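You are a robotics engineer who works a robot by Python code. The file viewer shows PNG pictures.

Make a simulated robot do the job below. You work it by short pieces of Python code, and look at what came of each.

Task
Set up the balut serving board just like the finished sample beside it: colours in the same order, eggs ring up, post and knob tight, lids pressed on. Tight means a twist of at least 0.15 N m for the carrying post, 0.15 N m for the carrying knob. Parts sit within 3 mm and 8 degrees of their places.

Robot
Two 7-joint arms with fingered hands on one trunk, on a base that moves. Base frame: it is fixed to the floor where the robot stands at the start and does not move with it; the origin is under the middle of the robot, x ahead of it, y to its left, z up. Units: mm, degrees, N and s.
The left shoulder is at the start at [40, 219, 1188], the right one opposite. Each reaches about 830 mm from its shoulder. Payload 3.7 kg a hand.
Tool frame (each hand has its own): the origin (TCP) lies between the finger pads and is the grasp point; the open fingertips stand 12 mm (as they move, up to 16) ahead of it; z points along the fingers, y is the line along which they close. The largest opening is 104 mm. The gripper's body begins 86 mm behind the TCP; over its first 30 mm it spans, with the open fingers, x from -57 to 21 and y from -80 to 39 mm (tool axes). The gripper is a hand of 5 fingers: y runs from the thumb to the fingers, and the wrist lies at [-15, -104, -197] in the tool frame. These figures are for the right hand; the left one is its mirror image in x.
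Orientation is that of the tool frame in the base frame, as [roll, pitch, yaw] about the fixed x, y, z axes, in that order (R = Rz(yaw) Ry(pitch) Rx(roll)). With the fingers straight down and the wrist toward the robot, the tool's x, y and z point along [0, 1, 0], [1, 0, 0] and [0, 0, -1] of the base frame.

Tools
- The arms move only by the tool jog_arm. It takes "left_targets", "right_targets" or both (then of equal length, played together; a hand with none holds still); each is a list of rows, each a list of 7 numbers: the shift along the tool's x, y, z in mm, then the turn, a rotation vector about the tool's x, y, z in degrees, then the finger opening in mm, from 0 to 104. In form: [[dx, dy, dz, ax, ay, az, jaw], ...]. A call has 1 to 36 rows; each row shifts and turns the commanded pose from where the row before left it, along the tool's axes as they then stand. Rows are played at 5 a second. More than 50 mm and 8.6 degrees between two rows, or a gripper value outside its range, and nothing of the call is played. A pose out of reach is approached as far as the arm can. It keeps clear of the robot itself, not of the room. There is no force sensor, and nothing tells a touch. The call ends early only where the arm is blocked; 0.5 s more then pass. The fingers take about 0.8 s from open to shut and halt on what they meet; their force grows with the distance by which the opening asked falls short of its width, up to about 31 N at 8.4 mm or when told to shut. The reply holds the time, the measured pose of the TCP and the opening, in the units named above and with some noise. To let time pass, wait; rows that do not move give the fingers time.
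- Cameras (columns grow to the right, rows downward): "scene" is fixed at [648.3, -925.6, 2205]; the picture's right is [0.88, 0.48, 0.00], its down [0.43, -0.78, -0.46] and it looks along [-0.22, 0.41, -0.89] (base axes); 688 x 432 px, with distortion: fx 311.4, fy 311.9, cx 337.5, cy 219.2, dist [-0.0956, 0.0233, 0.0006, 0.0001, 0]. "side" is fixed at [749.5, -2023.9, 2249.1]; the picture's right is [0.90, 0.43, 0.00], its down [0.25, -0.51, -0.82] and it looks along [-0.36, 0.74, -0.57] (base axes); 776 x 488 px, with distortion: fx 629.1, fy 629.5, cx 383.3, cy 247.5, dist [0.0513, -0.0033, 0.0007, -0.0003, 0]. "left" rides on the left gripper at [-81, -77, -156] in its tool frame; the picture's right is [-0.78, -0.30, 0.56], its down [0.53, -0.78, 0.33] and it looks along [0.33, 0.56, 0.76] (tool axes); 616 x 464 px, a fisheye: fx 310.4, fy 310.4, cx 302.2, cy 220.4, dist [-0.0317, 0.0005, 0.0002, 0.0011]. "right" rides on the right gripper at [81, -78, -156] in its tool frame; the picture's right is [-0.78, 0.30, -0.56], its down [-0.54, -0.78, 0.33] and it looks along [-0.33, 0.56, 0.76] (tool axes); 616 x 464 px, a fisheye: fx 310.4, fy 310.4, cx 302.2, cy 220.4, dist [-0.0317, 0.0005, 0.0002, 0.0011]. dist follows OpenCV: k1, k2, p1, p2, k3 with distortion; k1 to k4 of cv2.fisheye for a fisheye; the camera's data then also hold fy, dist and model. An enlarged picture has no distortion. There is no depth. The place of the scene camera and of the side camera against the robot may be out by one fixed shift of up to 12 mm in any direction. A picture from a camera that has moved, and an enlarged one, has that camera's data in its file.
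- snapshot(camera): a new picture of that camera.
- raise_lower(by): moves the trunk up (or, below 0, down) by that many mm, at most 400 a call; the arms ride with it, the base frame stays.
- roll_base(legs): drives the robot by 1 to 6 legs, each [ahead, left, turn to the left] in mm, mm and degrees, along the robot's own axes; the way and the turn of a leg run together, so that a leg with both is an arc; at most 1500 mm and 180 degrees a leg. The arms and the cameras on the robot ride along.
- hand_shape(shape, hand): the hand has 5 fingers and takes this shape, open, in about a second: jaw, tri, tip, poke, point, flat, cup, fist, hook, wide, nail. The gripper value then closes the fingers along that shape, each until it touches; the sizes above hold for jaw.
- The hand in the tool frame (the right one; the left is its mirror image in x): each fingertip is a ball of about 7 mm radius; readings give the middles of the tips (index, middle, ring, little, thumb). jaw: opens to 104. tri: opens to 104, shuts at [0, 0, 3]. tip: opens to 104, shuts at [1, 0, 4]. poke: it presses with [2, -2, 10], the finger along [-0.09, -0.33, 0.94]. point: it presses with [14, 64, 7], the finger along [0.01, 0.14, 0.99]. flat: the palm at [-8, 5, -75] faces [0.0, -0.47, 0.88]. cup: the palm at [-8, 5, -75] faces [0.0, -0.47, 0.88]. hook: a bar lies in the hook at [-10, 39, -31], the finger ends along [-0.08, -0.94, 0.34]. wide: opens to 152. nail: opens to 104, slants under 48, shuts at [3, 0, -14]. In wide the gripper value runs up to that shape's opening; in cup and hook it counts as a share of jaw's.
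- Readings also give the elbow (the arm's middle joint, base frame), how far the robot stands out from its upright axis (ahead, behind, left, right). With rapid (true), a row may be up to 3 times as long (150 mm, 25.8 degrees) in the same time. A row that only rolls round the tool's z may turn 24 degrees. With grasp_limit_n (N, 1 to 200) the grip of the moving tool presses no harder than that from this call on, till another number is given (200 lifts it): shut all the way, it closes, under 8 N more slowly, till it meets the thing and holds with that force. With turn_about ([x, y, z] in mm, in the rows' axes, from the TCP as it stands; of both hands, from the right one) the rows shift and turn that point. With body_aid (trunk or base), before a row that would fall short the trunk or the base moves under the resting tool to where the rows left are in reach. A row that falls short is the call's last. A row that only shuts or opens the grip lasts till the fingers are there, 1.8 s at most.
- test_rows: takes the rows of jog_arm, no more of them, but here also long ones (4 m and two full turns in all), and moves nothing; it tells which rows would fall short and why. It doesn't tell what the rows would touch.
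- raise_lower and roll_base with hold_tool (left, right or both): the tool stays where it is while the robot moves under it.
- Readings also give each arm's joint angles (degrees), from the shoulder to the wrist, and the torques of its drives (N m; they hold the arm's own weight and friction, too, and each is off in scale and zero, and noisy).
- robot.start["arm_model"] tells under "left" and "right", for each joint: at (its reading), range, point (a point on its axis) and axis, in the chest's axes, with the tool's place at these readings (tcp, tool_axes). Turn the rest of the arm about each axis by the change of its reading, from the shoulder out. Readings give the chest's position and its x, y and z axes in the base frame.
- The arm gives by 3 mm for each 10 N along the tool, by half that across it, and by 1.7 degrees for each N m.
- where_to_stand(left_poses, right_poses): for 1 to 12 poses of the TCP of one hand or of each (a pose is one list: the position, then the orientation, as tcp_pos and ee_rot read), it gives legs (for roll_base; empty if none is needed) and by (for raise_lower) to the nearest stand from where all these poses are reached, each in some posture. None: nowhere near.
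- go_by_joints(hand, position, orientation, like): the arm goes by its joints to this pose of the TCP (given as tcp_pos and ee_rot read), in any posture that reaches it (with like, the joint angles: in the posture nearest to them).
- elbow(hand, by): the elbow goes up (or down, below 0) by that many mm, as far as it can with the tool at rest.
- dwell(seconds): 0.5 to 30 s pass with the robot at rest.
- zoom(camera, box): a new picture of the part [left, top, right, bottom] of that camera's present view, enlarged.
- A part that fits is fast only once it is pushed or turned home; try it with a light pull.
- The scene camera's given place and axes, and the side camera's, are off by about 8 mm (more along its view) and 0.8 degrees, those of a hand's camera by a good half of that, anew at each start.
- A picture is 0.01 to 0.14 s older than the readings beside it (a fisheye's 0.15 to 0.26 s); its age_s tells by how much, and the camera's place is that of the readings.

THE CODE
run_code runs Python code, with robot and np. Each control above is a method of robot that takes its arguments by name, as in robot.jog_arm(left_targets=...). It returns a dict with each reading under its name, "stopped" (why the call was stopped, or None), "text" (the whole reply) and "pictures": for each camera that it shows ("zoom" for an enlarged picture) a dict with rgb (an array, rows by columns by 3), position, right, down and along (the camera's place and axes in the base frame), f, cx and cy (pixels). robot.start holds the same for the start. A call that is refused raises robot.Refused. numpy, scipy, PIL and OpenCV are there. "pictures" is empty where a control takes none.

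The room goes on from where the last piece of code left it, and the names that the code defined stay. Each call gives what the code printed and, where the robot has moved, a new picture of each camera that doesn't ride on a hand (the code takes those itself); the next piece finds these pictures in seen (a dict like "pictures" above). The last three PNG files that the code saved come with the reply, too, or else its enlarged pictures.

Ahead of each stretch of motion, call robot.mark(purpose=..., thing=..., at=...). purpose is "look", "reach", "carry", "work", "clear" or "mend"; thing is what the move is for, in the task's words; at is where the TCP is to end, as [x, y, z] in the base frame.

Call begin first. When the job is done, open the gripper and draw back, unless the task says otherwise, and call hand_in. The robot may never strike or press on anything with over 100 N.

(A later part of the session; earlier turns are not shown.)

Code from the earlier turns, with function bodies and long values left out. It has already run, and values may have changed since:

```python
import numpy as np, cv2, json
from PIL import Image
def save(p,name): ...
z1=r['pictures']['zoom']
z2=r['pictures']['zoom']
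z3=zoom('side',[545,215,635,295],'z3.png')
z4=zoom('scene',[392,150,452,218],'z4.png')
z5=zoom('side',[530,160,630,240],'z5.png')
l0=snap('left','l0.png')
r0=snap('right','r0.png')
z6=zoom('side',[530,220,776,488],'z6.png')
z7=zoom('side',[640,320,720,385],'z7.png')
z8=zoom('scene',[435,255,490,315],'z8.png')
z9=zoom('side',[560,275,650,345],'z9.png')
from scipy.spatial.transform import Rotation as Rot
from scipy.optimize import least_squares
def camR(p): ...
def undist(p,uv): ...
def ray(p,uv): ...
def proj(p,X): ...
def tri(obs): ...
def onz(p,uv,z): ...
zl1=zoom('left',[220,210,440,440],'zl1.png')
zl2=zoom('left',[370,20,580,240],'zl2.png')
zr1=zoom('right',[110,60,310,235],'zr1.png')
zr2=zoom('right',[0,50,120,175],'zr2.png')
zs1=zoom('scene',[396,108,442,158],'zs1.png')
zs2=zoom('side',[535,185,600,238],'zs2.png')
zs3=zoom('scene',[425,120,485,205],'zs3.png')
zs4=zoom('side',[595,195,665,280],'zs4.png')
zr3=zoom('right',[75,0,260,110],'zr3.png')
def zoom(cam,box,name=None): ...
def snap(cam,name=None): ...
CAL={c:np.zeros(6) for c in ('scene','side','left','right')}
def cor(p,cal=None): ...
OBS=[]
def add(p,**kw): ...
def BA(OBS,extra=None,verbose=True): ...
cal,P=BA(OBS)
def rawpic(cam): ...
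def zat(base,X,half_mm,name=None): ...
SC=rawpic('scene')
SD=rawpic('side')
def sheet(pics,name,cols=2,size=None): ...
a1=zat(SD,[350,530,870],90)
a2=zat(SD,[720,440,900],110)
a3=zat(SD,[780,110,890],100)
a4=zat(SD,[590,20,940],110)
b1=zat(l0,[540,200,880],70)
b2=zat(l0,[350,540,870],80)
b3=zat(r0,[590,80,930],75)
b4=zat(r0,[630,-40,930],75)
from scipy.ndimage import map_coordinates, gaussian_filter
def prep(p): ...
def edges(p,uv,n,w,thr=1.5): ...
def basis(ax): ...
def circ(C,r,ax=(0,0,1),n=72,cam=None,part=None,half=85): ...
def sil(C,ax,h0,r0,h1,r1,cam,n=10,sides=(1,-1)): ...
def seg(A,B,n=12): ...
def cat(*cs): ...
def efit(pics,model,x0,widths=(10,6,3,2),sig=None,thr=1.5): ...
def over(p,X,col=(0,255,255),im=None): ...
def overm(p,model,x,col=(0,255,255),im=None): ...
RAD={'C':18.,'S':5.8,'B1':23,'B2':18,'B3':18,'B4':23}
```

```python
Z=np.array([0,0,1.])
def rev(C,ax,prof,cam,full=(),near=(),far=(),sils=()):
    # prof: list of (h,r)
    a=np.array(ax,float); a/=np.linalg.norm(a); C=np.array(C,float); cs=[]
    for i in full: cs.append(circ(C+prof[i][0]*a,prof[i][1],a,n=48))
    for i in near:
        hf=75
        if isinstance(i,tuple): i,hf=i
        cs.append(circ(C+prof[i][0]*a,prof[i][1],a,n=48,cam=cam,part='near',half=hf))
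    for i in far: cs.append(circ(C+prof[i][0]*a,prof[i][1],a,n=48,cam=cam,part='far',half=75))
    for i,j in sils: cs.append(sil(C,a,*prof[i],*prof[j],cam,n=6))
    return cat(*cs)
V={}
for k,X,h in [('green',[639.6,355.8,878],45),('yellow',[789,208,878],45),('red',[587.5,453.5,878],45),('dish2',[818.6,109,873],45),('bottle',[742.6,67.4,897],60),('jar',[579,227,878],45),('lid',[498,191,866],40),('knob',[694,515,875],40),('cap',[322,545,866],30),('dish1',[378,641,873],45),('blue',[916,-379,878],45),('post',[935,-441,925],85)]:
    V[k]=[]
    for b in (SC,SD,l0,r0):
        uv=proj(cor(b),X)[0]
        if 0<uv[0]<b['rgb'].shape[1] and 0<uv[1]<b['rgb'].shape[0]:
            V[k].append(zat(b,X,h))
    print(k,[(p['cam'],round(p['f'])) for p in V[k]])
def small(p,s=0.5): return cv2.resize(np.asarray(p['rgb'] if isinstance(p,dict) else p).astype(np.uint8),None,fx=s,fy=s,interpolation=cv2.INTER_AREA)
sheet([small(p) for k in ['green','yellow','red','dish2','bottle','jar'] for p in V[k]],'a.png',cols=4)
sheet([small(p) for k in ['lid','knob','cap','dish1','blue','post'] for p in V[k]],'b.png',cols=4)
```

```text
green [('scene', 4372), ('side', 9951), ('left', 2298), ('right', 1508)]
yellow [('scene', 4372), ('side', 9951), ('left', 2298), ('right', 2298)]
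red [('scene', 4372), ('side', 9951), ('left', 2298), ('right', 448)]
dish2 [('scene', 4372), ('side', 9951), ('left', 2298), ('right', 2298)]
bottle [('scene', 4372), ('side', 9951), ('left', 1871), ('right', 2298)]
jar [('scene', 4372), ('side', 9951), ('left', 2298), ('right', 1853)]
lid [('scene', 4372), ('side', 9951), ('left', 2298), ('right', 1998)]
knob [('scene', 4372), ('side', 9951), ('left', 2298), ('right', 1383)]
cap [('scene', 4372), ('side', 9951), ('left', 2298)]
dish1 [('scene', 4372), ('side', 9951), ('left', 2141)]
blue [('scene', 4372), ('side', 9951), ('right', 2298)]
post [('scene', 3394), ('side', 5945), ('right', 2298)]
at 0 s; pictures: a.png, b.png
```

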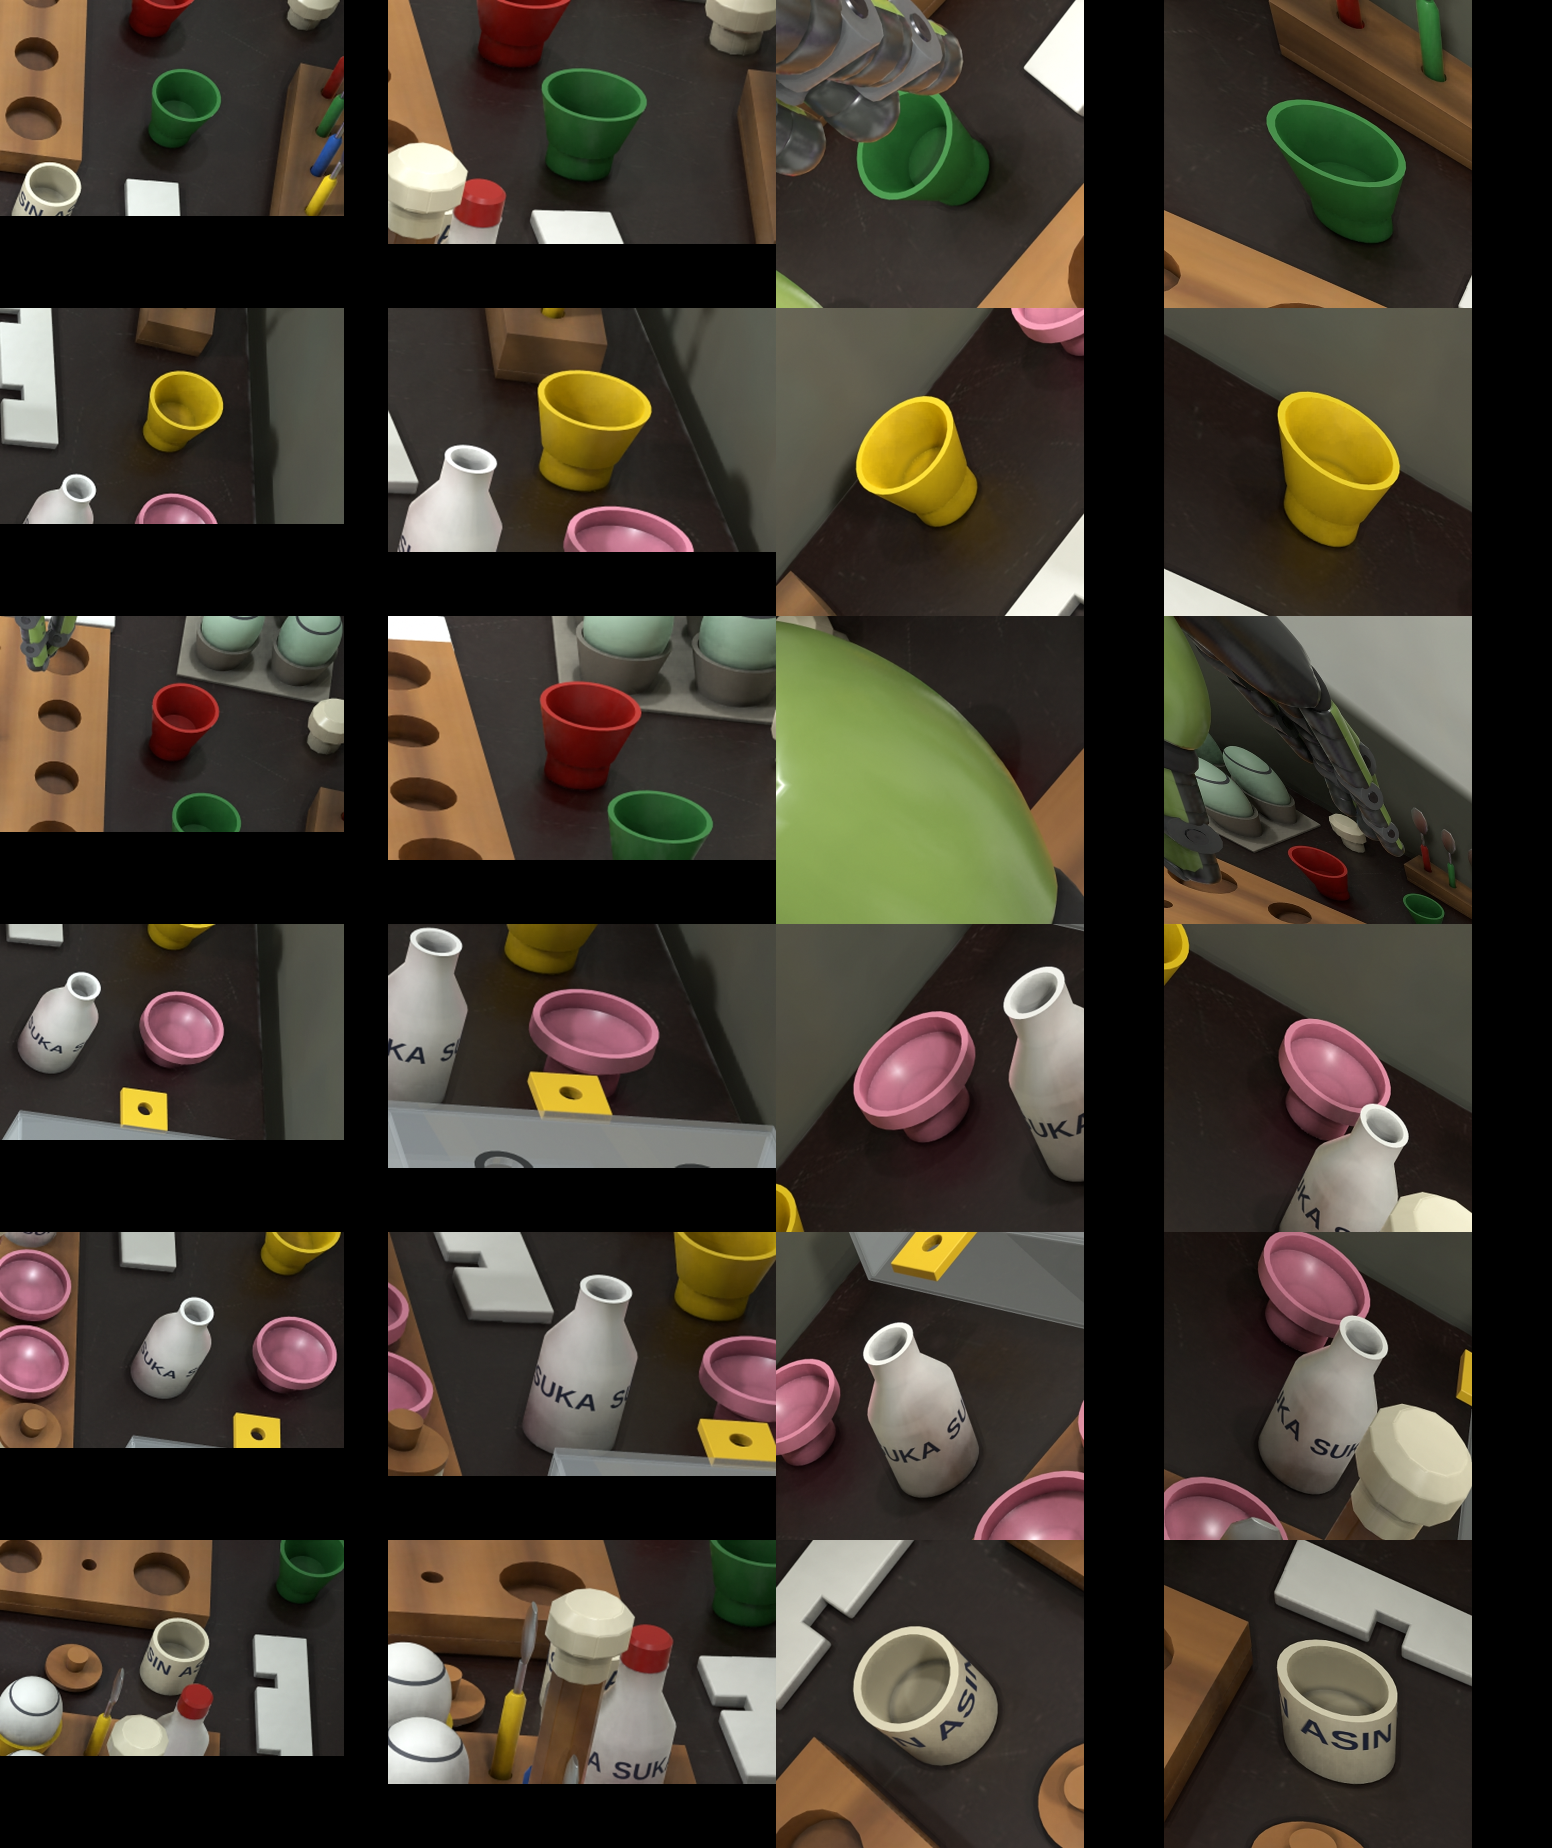

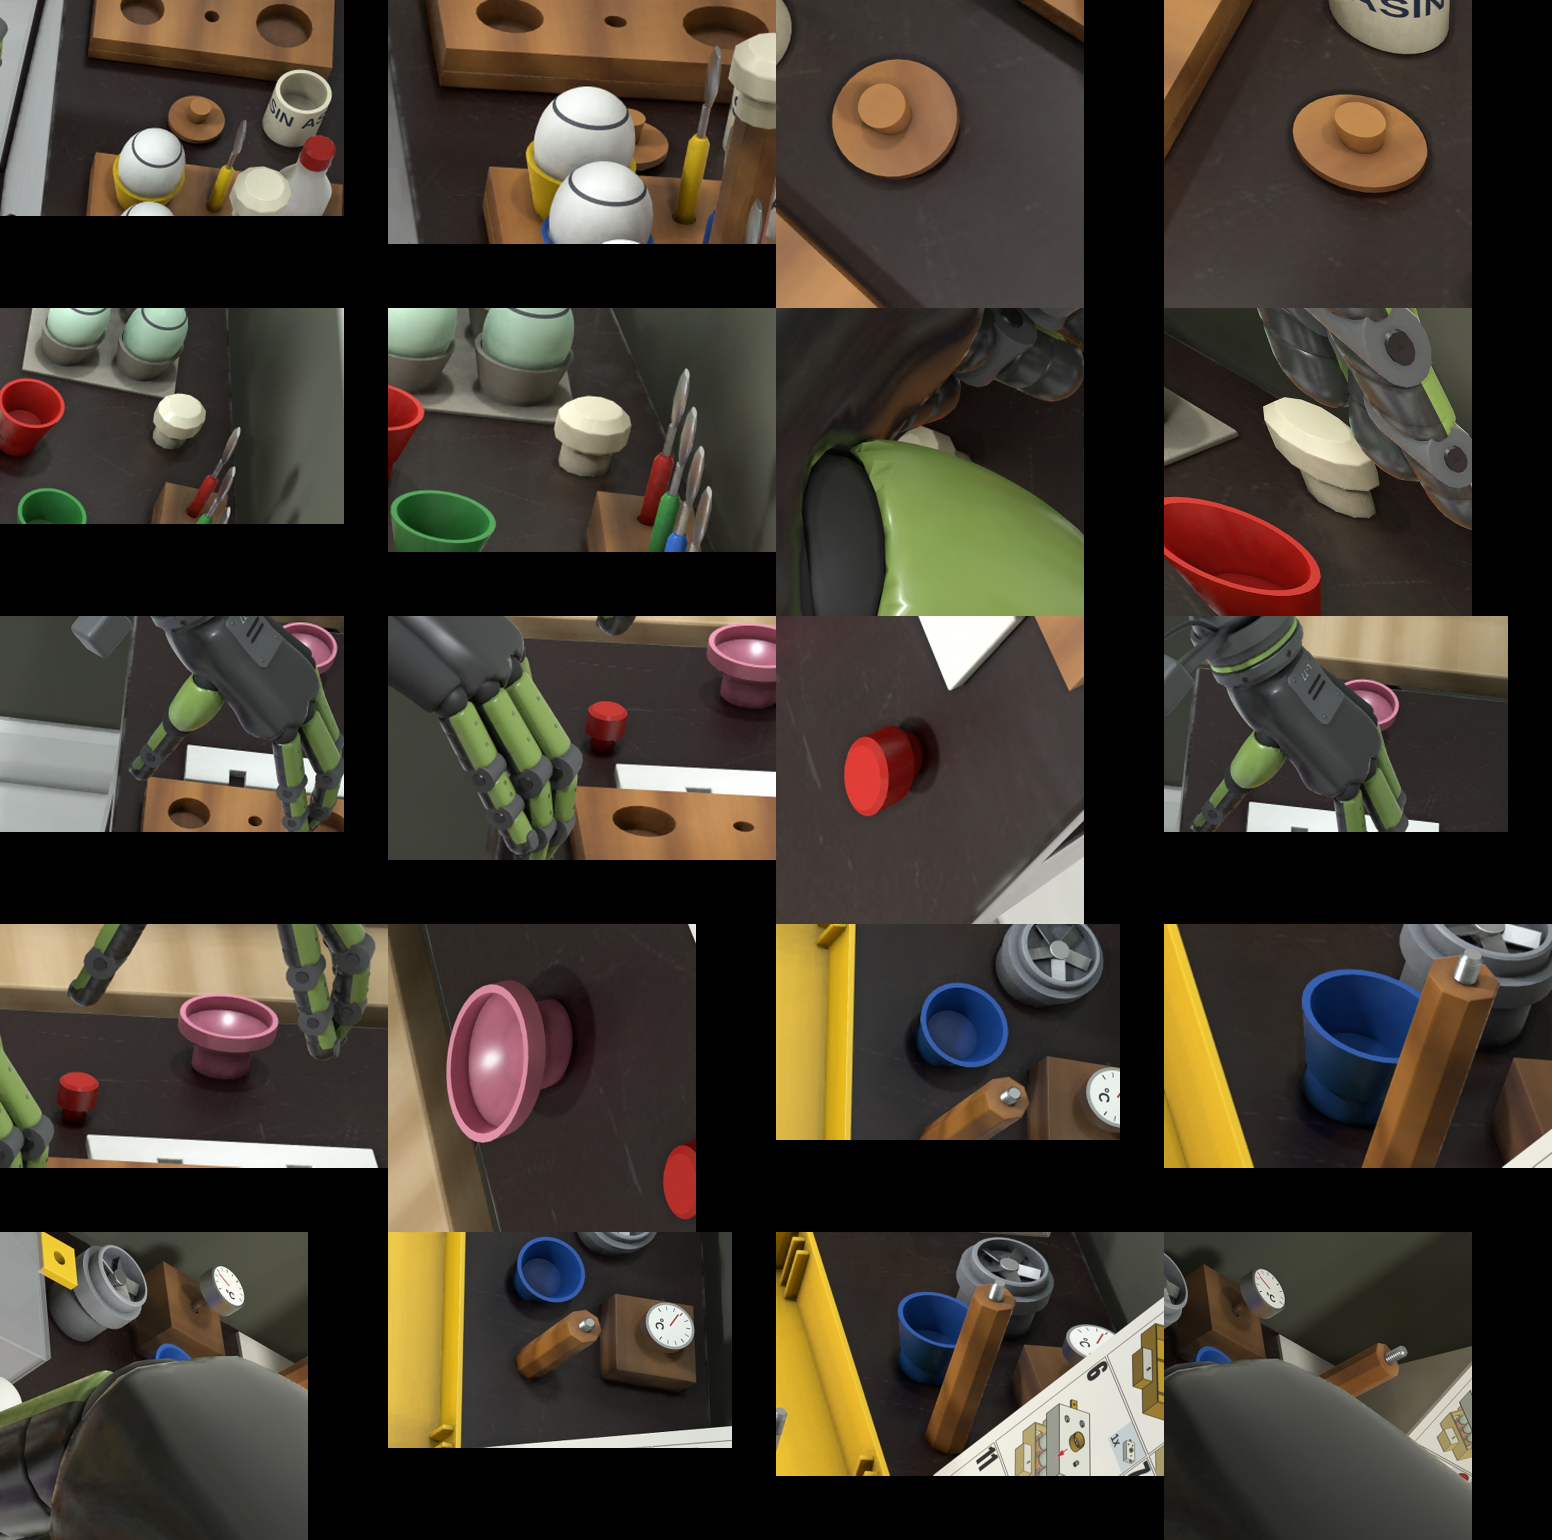

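```python
def center_obs(p,k,X,r,dr=None,widths=(8,5,3,2),minq=0.6):
    if dr: m=lambda x,c:cat(circ([x[0],x[1],X[2]],x[2]),circ([x[0],x[1],X[2]],x[2]-dr))
    else: m=lambda x,c:circ([x[0],x[1],X[2]],x[2])
    x,Q=efit([p],m,[X[0],X[1],r],widths=widths,sig=[3,3,0.5])
    uv=proj(cor(p),[x[0],x[1],X[2]])[0]
    return (p,k,uv),x,Q[0]
OB2=[]
RAD={'C':17.05,'S':5.4,'B1':21.5,'B2':17.05,'B3':17.05,'B4':21.5}
HN=['C1','C2','C3','C4','S1','S2','S3','S4','B1','B2','B3','B4']
for k in HN:
    for p in (zl1,zs1,zs2,zr2):
        o,x,q=center_obs(p,k,P[k],RAD.get(k,RAD.get(k[0])),widths=(5,3,2))
        if q>0.75: OB2.append(o)
P['dish1']=tri([(cor(V['dish1'][1]),(456,184)),(cor(V['dish1'][2]),(200,279))])[0]
P['cap']=tri([(cor(V['cap'][1]),(437,191)),(cor(V['cap'][2]),(181,320))])[0]
P['lid']=tri([(cor(V['lid'][0]),(402,211)),(cor(V['lid'][2]),(211,214)),(cor(V['lid'][3]),(392,238))])[0]
print(P['dish1'],P['cap'],P['lid'])
for k,r,dr,idx in [('green',25.5,2.5,(0,1,2,3)),('yellow',25.5,2.5,(0,1,2,3)),('red',25.5,2.5,(0,1)),('dish2',28,2.7,(0,1,2,3)),('bottle',10.5,2.7,(0,1,2,3)),('jar',20.5,2.7,(0,2,3)),('dish1',28,2.7,(1,2)),('blue',25.5,2.5,(0,1)),('lid',8,None,(0,2,3))]:
    out=[]
    for i in idx:
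        o,x,q=center_obs(V[k][i],k,P[k],r,dr,widths=(14,8,5,3,2)); out.append((np.round(x-[P[k][0],P[k][1],0],1).tolist(),q))
        if q>0.6: OB2.append(o)
    print(k,out)
```

```text
[387.7 669.2 884.5] [325.3 570.1 874.8] [515.6 194.2 876.7]
green [([0.6, 0.9, 25.8], 0.69), ([0.7, 0.5, 25.7], 0.62), ([1.1, 1.8, 25.9], 0.44), ([0.7, 0.1, 25.8], 0.62)]
yellow [([0.2, 0.8, 26.1], 0.49), ([0.7, -0.5, 25.7], 0.53), ([1.0, 1.6, 26.2], 0.51), ([0.3, -0.4, 26.1], 0.51)]
red [([0.5, 0.4, 25.7], 0.61), ([0.8, -2.4, 25.7], 0.58)]
dish2 [([1.1, 0.4, 27.7], 0.83), ([1.0, -1.0, 27.8], 0.66), ([1.6, 1.3, 27.8], 0.67), ([1.1, -0.9, 27.7], 0.73)]
bottle [([0.3, 1.4, 11.5], 0.99), ([0.5, 0.3, 11.5], 1.0), ([1.8, 0.9, 11.6], 0.98), ([1.6, -0.4, 11.6], 0.99)]
jar [([1.6, 0.3, 20.3], 0.52), ([1.2, 1.6, 20.6], 0.47), ([0.4, 0.1, 20.6], 0.57)]
dish1 [([0.7, 0.6, 27.7], 0.85), ([1.0, 0.9, 28.2], 0.63)]
blue [([0.5, -0.0, 25.8], 0.51), ([-0.2, -0.1, 25.7], 0.36)]
lid [([-0.1, 0.6, 8.7], 0.54), ([0.4, 0.0, 8.0], 1.0), ([-0.3, -0.8, 8.0], 1.0)]
at 0 s; pictures: none, as the robot has not moved
```

```python
OB2=[o for o in OB2 if o[1] in HN]
def rim_obs(p,k,X,r,dr,widths=(14,8,5,3,2)):
    m=lambda x,c:cat(circ([x[0],x[1],X[2]],x[2]),circ([x[0],x[1],X[2]],x[2]-x[3]))
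    x,Q=efit([p],m,[X[0],X[1],r,dr],widths=widths,sig=[3,3,1,1])
    return (p,k,proj(cor(p),[x[0],x[1],X[2]])[0]),x,Q[0]
for k,r,dr,idx in [('green',26,3,(0,1,2,3)),('yellow',26,3,(0,1,2,3)),('red',26,3,(0,1)),('dish2',28,3,(0,1,2,3)),('bottle',11.5,2.7,(0,1,2,3)),('jar',20.5,3,(0,2,3)),('dish1',28,3,(1,2)),('blue',26,3,(0,1))]:
    out=[]
    for i in idx:
        o,x,q=rim_obs(V[k][i],k,P[k],r,dr); out.append((np.round(x-[P[k][0],P[k][1],0,0],1).tolist(),q))
        if q>0.55: OB2.append(o)
    print(k,out)
for i in (2,3): OB2.append(center_obs(V['lid'][i],'lid',P['lid'],8)[0])
OB2+= [o for o in OBS if o[1]=='post']
def planar(cal,X): return np.array([(X[k][2]-X['yellow'][2])/0.3 for k in('red','green','blue')]+[(X['dish1'][2]-X['dish2'][2])/0.3])
cal,P2=BA(OB2,planar); CAL.update(cal); P.update(P2)
for k,v in P2.items(): print(k,v)
```

```text
green [([0.3, 0.9, 26.1, 3.2], 1.0), ([0.3, 0.5, 26.1, 3.2], 1.0), ([1.3, 1.5, 26.2, 3.1], 0.78), ([0.8, -0.1, 26.1, 3.0], 1.0)]
yellow [([0.2, 0.8, 26.2, 0.0], 0.99), ([0.3, -0.5, 26.1, 3.3], 0.99), ([1.0, 1.7, 26.2, 3.2], 0.99), ([0.3, -0.4, 26.1, 3.1], 1.0)]
red [([0.2, 0.3, 26.1, 3.3], 0.99), ([0.4, -2.5, 26.1, 3.3], 0.99)]
dish2 [([1.0, 0.4, 27.9, 0.0], 0.99), ([1.0, -1.1, 27.9, 3.2], 0.99), ([1.5, 1.3, 27.9, 3.1], 0.97), ([1.1, -1.0, 28.0, 0.0], 0.94)]
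bottle [([1.2, 2.6, 10.1, 0.0], 0.56), ([0.5, 0.3, 11.5, 0.0], 1.0), ([1.8, 0.9, 11.5, 2.7], 0.98), ([1.6, -0.4, 11.5, 2.6], 0.99)]
jar [([1.7, 2.2, 19.3, 0.0], 0.61), ([1.4, 1.3, 20.9, 3.3], 0.99), ([0.6, -0.1, 20.9, 3.2], 1.0)]
dish1 [([1.3, -1.1, 26.4, 0.0], 0.65), ([1.0, 0.8, 28.2, 3.1], 1.0)]
blue [([0.3, 0.3, 26.2, 3.2], 0.99), ([0.3, -0.2, 26.1, 3.2], 0.71)]
scene [0.73, 6.15, -4.24, -0.5, -0.04, 0.3]
side [9.63, 1.17, 0.24, 0.34, -0.07, 0.09]
left [-0.42, 1.14, -4.46, 0.12, 0.41, 0.2]
right [-0.39, -0.22, 2.82, -0.06, -0.13, 0.1]
res scene bottle [-2.9  0.5]
res scene jar [-1.9  2.2]
B1 [478.1 480.6 881.2]
B2 [499.6 418.7 881.1]
B3 [521.  356.7 881.1]
B4 [542.3 294.6 881.1]
C1 [375.  444.9 881.2]
C2 [396.2 383.  881.1]
C3 [417.6 321.  881.1]
C4 [439.  259.  881.1]
S1 [425.7 462.5 881.2]
S2 [447.  400.6 881.1]
S3 [468.4 338.6 881.1]
S4 [489.7 276.6 881.1]
blue [ 915.  -379.7  898.8]
bottle [742.   67.7 938.4]
dish1 [388.8 662.8 888.7]
dish2 [818.4 109.1 888.8]
green [638.9 355.3 898.8]
jar [579.4 227.5 896.9]
lid [514.8 193.6 877.7]
post [ 933.7 -442.5  991.1]
red [586.5 456.1 898.8]
yellow [788.2 208.6 898.8]
at 0 s; pictures: none, as the robot has not moved
```

```python
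OB2=[o for o in OB2 if o[1] in HN or o[1] in('post','lid')]
RIM={'green':(26.1,3.2,(0,1,2,3)),'yellow':(26.1,3.2,(0,1,2,3)),'red':(26.1,3.2,(0,1)),'dish2':(27.9,3.2,(0,1,2,3)),'bottle':(11.5,2.7,(0,1,2,3)),'jar':(20.9,3.2,(0,2,3)),'dish1':(27.9,3.2,(1,2)),'blue':(26.1,3.2,(0,1))}
for k,(r,dr,idx) in RIM.items():
    out=[]
    for i in idx:
        o,x,q=center_obs(V[k][i],k,P[k],r,dr,widths=(7,5,3,2)); out.append((np.round(x-[P[k][0],P[k][1],0],1).tolist(),q))
        if q>0.7: OB2.append(o)
    print(k,out)
cal,P2=BA(OB2,planar); CAL.update(cal); P.update(P2)
for k in ['C1','B4','yellow','dish2','jar','bottle','lid','dish1']: print(k,P[k])
# profiles, origin at the rim centre, heights negative downward
def cupm(x,c): return rev(x[:3],Z,[(0,26.1),(-x[3],x[4]),(-x[5],x[6]),(0,22.9)],c,full=(0,3),near=((2,70),),sils=((0,1),(1,2)))
x,Q=efit(V['yellow'],cupm,[*P['yellow'],30,17,41,16.3],widths=(12,8,5,3,2)); print('cup',x,Q); xc=x
def dishm(x,c): return rev(x[:3],Z,[(0,27.9),(-x[3],27.9),(-x[4]+10,x[5]),(-x[4],x[5]),(0,24.7)],c,full=(0,4),near=(1,(3,60)),sils=((2,3),))
x,Q=efit([V['dish1'][1],V['dish1'][2]],dishm,[*P['dish1'],8,32,16.3],widths=(12,8,5,3,2)); print('dish',x,Q); xd=x
def jarm(x,c): return rev(x[:3],Z,[(0,20.9),(-x[3],x[4]),(0,17.7)],c,full=(0,2),near=(1,),sils=((0,1),))
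x,Q=efit([V['jar'][i] for i in(0,2,3)],jarm,[*P['jar'],40,20.9],widths=(12,8,5,3,2)); print('jar',x,Q); xj=x
def botm(x,c): return rev(x[:3],Z,[(0,11.5),(-x[3],11.5),(-x[4],x[6]),(-x[5],x[6]),(0,8.8)],c,full=(0,4),near=(3,),sils=((0,1),(1,2),(2,3)))
x,Q=efit(V['bottle'],botm,[*P['bottle'],14,34,81,20.9],widths=(12,8,5,3,2)); print('bottle',x,Q); xb=x
sheet([overm(V['yellow'][1],cupm,xc),overm(V['dish1'][1],dishm,xd),overm(V['bottle'][1],botm,xb),overm(V['yellow'][3],cupm,xc),overm(V['jar'][3],jarm,xj),overm(V['bottle'][2],botm,xb)],'a.png',cols=3)
```

```text
green [([-0.0, 0.1, 26.1], 1.0), ([0.0, 0.2, 26.1], 1.0), ([-0.0, -0.0, 26.1], 0.78), ([-0.0, -0.0, 26.1], 1.0)]
yellow [([-0.0, -0.2, 26.1], 0.99), ([0.0, 0.0, 26.1], 0.99), ([0.0, -0.0, 26.1], 1.0), ([0.0, 0.0, 26.1], 1.0)]
red [([-0.0, 0.0, 26.1], 0.99), ([0.0, -0.0, 26.1], 0.99)]
dish2 [([-0.0, -0.3, 27.9], 0.99), ([-0.1, 0.0, 27.9], 0.99), ([0.1, -0.0, 27.9], 0.97), ([0.1, 0.1, 27.9], 0.94)]
bottle [([-0.1, -0.6, 11.5], 0.99), ([-0.1, -0.2, 11.5], 1.0), ([-0.1, -0.1, 11.5], 0.98), ([0.0, 0.0, 11.5], 0.99)]
jar [([0.2, -0.5, 20.9], 0.98), ([-0.1, -0.0, 20.8], 0.99), ([-0.1, -0.1, 20.8], 1.0)]
dish1 [([-0.6, 1.5, 27.9], 1.0), ([-0.1, 0.0, 27.9], 1.0)]
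blue [([-0.1, 0.0, 26.1], 0.99), ([0.0, -0.0, 26.1], 0.72)]
scene [2.37, 1.77, -6.66, -0.63, -0.1, 0.38]
side [8.57, -0.22, -0.69, 0.3, -0.03, 0.08]
left [-0.27, 0.9, -4.25, 0.09, 0.33, 0.22]
right [-0.52, 0.01, 3.41, -0.0, -0.16, 0.14]
C1 [375.5 445.9 880.5]
B4 [543.  295.4 880.5]
yellow [789.  209.1 898.4]
dish2 [819.1 109.6 888.4]
jar [580.2 228.  896.1]
bottle [742.6  68.  938. ]
lid [515.4 194.1 877.1]
dish1 [389.  664.3 888.4]
cup [789.  209.1 898.4  34.4  16.5  42.5  16.4] [0.96, 0.93, 1.0, 0.99]
dish [389.  664.4 888.3   8.9  32.7  16.4] [1.0, 0.97]
jar [580.2 228.  896.1  40.6  20.8] [0.95, 0.99, 0.99]
bottle [742.6  68.1 938.   16.7  33.8  82.3  20.9] [0.93, 0.89, 0.92, 0.95]
at 0 s; pictures: none, as the robot has not moved
```

```python
TZ=855.7
def lidm(x,c): return rev(x[:3],Z,[(0,x[3]),(-x[4],x[3]),(-x[4],x[5]),(-x[6],x[5])],c,full=(0,),near=((1,60),(2,130),(3,60)),sils=())
x,Q=efit([V['lid'][i] for i in(0,2,3)],lidm,[*P['lid'],8,13,20.9,17],widths=(12,8,5,3,2)); print('lid',x,Q); xl=x
def capm(x,c): return rev(x[:3],Z,[(0,x[3]),(-x[4],x[5]),(-x[6],x[5]),(-x[7]+3,x[8]),(-x[7],x[8])],c,full=(0,),near=((2,70),(4,50)),sils=((1,2),))
x,Q=efit([V['cap'][i] for i in(1,2)],capm,[325.5,567,878,10,1.5,11.5,14,22,8],widths=(16,12,8,5,3,2)); print('cap',x,Q); xp=x
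sheet([overm(V['lid'][2],lidm,xl),overm(V['lid'][3],lidm,xl),overm(V['cap'][1],capm,xp),overm(V['cap'][2],capm,xp)],'a.png',cols=2)
V['eggs']=[zat(b,[727,-215,890],90) for b in (SC,SD,r0)]
V['spoons']=[zat(b,[760,385,920],90) for b in (SC,SD,l0,r0)]
sheet(V['eggs']+V['spoons'][:1],'b.png',cols=2); sheet(V['spoons'][1:]+[V['knob'][1]],'c.png',cols=2)
```

```text
lid [515.5 194.1 877.1   7.9  13.9  21.4  17.8] [0.85, 0.89, 0.91]
cap [     326.2      567.6      877.4       11.  -4030357.4       10.8       13.1       22.8        5.9] [0.73, 0.86]
at 0 s; pictures: a.png, b.png, c.png
```

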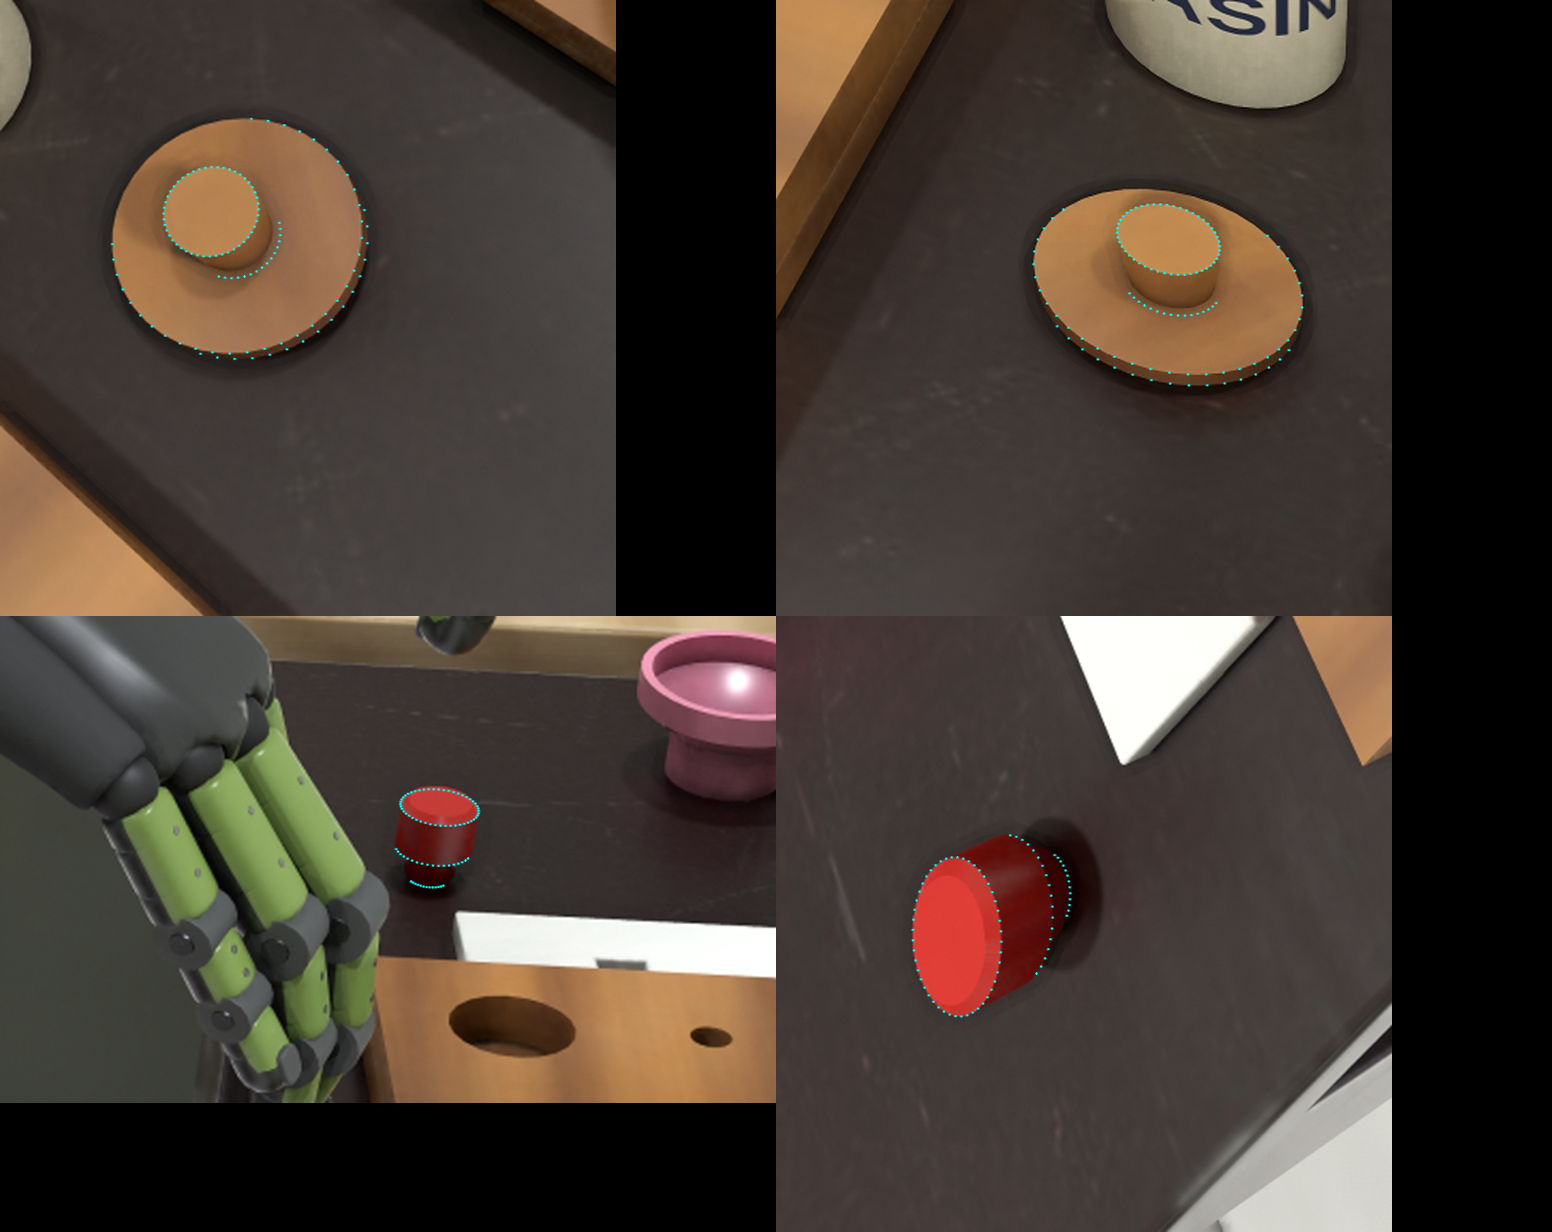

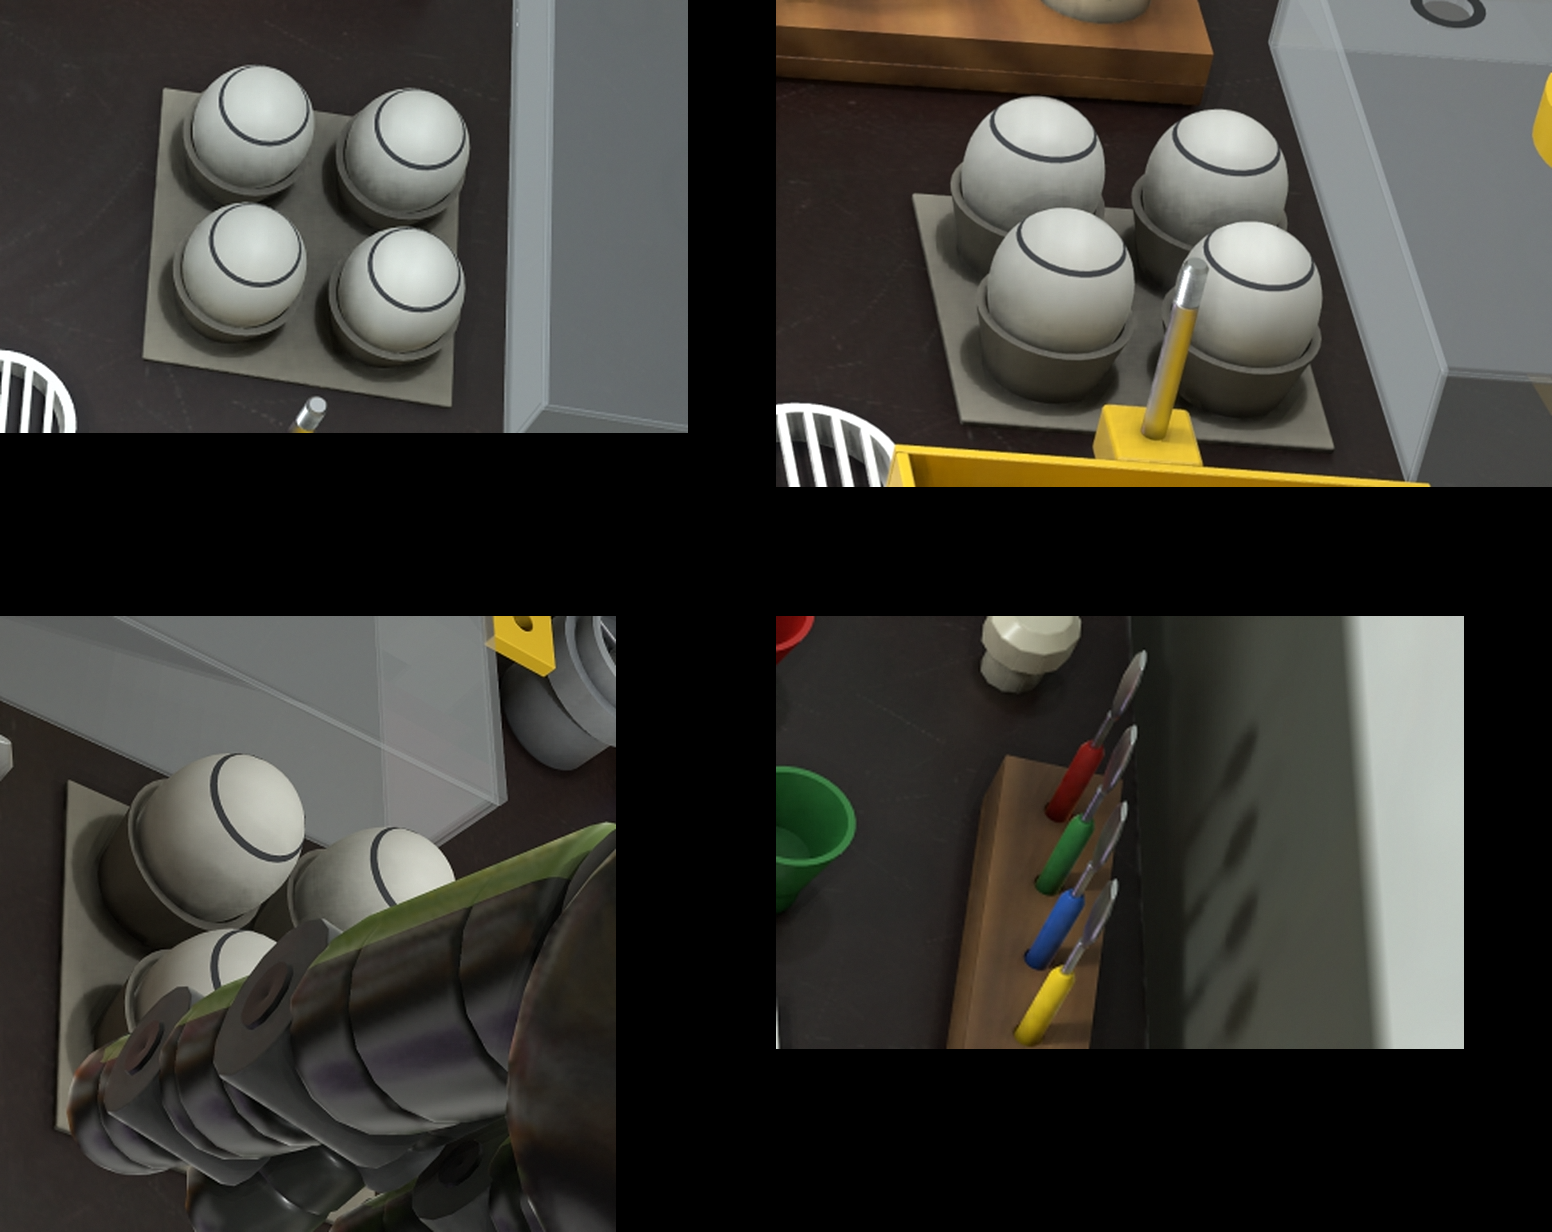

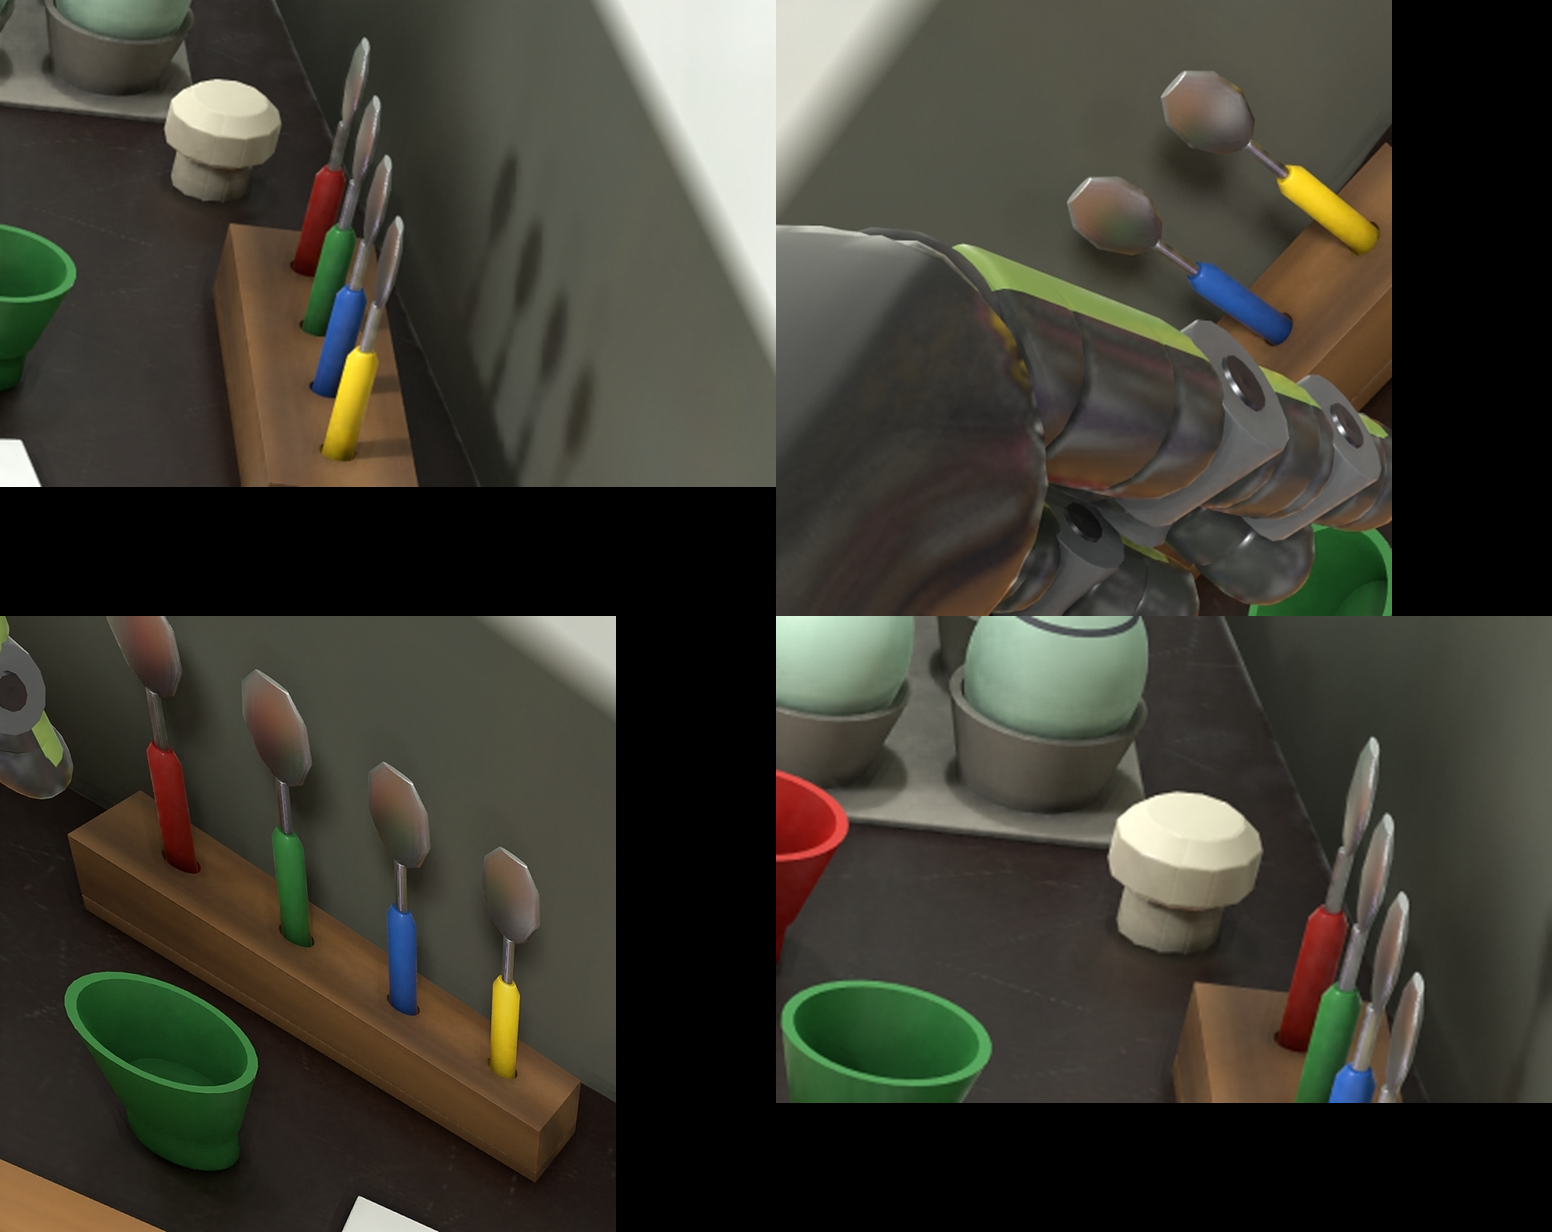

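```python
H=np.array([P[k] for k in HN]); d=(P['B2']+P['B3']+P['B1']+P['B4']-P['C1']-P['C2']-P['C3']-P['C4']); d2=(P['C1']+P['S1']+P['B1']-P['C4']-P['S4']-P['B4'])
TH=np.degrees(np.arctan2(-d2[0],d2[1])); print(np.degrees(np.arctan2(d[1],d[0])),TH)
RT=Rot.from_euler('z',TH,degrees=True).as_matrix()
def T(X): return np.array(X,float)@RT
def W(U): return np.array(U,float)@RT.T
for k in HN: print(k,np.round(T(P[k]),2))
def t3(*a):
    X,e=tri([(cor(p),uv) for p,uv in a]); return X,e
S=V['spoons']
for nm,a in {
 'y_hole':[(S[1],(339,455)),(S[3],(504,457)),(S[2],(589,238))],
 'y_htop':[(S[1],(365,351)),(S[3],(507,363)),(S[2],(511,176)),(S[0],(290,356))],
 'y_bowl0':[(S[1],(380,305)),(S[3],(510,324)),(S[2],(473,145))],
 'y_top':[(S[1],(399,220)),(S[3],(510,238)),(S[2],(397,83)),(S[0],(339,266))],
 'b_top':[(S[1],(387,159)),(S[3],(397,155)),(S[2],(303,188)),(S[0],(348,188))],
 'g_top':[(S[1],(376,100)),(S[3],(271,63)),(S[0],(358,112))],
 'r_top':[(S[1],(365,42)),(S[0],(367,38))],
 'r_hole':[(S[1],(305,268)),(S[3],(181,247))],
 'g_hole':[(S[1],(315,328)),(S[3],(296,320))],
 'b_hole':[(S[1],(326,390)),(S[3],(403,390)),(S[2],(502,330))],
 'e1':[(V['eggs'][0],(263,111)),(V['eggs'][1],(266,133))],
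 'e2':[(V['eggs'][0],(420,134)),(V['eggs'][1],(452,146))],
 'e3':[(V['eggs'][0],(255,250)),(V['eggs'][1],(294,246))],
 'e4':[(V['eggs'][0],(414,276)),(V['eggs'][1],(483,260))],
 'pin':[(V['eggs'][0],(316,405)),(V['eggs'][1],(420,264))],
 'lidcorner':[(V['eggs'][0],(545,405)),(V['eggs'][1],(671,374)),(V['eggs'][2],(498,185))],
 'fan':[(z8,(364,128)),(z7,(396,164))],
 'thermo':[(z8,(421,273)),(z7,(528,291))],
 'post':[(z8,(319,269.5)),(z7,(381,194))],
 'traycorner':[(z8,(163,55)),(z7,(75,86))],
 'knob':[(zs3,(398.5,51)),(V['knob'][1],(412,197))],
 's_knob':[(z4,(359,128)),(z3,(385,73)),(zr1,(486,230))],
 's_cap':[(z4,(409,89)),(z3,(429,95)),(zr1,(276,160))],
 's_lid':[(z4,(390,324)),(z3,(471,331)),(zr1,(545,335))],
 's_dish':[(z4,(383,271)),(z3,(444,299))],
 's_spoon':[(z4,(343,66)),(z3,(339,68)),(zr1,(256,216))],
 's_egg':[(z4,(266,90)),(z3,(242,113)),(zr1,(220,342))],
 }.items():
    X,e=t3(*a); P[nm]=X; print(nm,T(X),e)
for k in ['red','green','yellow','blue','dish1','dish2','jar','bottle','lid']: print(k,T(P[k]))
print('cap',T(xp[:3]))
print('wall',[T(onz(cor(p),uv,TZ)) for p,uv in [(z8,(457,30)),(z8,(470,380)),(S[0],(355,50)),(S[0],(380,400))]])
print('front',[T(onz(cor(p),uv,TZ)) for p,uv in [(zs1,(181,10)),(zs1,(143,420))]])
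```

```text
19.068806408725155 18.98903873237517
C1 [500.2 299.4 880.5]
C2 [500.1 233.9 880.5]
C3 [500.1 168.2 880.5]
C4 [500.1 102.6 880.5]
S1 [554.  299.6 880.5]
S2 [553.9 233.9 880.5]
S3 [553.9 168.3 880.5]
S4 [553.9 102.7 880.5]
B1 [609.4 299.6 880.5]
B2 [609.6 234.  880.5]
B3 [609.6 168.3 880.5]
B4 [609.6 102.7 880.5]
y_hole [820.2  44.4 881. ] [0.2, 0.8, 0.6]
y_htop [819.9  44.8 921.8] [0.2, 0.9, 0.8, 0.3]
y_bowl0 [820.2  44.8 939.1] [0.7, 0.2, 0.7]
y_top [819.2  45.5 972. ] [0.3, 0.6, 1.0, 1.2]
b_top [823.6  84.4 972.4] [0.3, 0.5, 0.9, 1.4]
g_top [829.  124.5 972.1] [0.4, 0.7, 1.0]
r_top [835.  167.3 969.9] [0.0, 0.0]
r_hole [833.4 163.2 882.3] [0.1, 0.1]
g_hole [828.8 123.8 882.3] [0.2, 0.2]
b_hole [824.4  84.5 881.9] [0.2, 0.2, 0.5]
e1 [ 576.5 -408.8  913.7] [0.3, 0.3]
e2 [ 638.8 -408.8  913.7] [0.0, 0.0]
e3 [ 576.4 -469.8  913.2] [0.4, 0.4]
e4 [ 637.9 -471.1  914.1] [0.3, 0.3]
pin [ 588.  -560.6  981.5] [0.1, 0.1]
lidcorner [ 691.6 -514.2  906.5] [0.6, 0.5, 0.2]
fan [ 799.1 -600.6  901.4] [0.1, 0.1]
thermo [ 822.3 -692.5  920.5] [1.3, 1.3]
post [ 739.7 -721.9  990.8] [0.2, 0.2]
traycorner [ 672.8 -576.8  910.4] [0.4, 0.4]
knob [821.1 254.6 897.3] [0.5, 0.5]
s_knob [ 565.7 -178.4 1036.6] [1.1, 1.2, 0.5]
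s_cap [619.8 -78.4 963.4] [1.1, 0.7, 1.1]
s_lid [ 620.4 -273.7  924.9] [0.5, 0.5, 0.2]
s_dish [ 618.9 -211.   902.3] [0.3, 0.3]
s_spoon [563.6 -76.8 977.9] [0.4, 0.4, 0.2]
s_egg [510.7 -77.8 939.5] [1.2, 1.2, 1.0]
red [703.9 240.6 898.4]
green [720.7 128.6 898.3]
yellow [814.1 -59.  898.4]
blue [ 742.6 -656.4  898.3]
dish1 [584.  501.6 888.4]
dish2 [ 810.2 -162.9  888.4]
jar [622.8  26.8 896.1]
bottle [ 724.3 -177.3  938. ]
lid [550.6  15.8 877.1]
cap [493.1 430.6 877.4]
wall [array([ 877.8, -505.7,  855.7]), array([ 876.6, -734.3,  855.7]), array([877.6, 275.3, 855.7]), array([881.6,  85.8, 855.7])]
front [array([440.5, 396.8, 855.7]), array([444.1,  23.1, 855.7])]
at 0 s; pictures: none, as the robot has not moved
```

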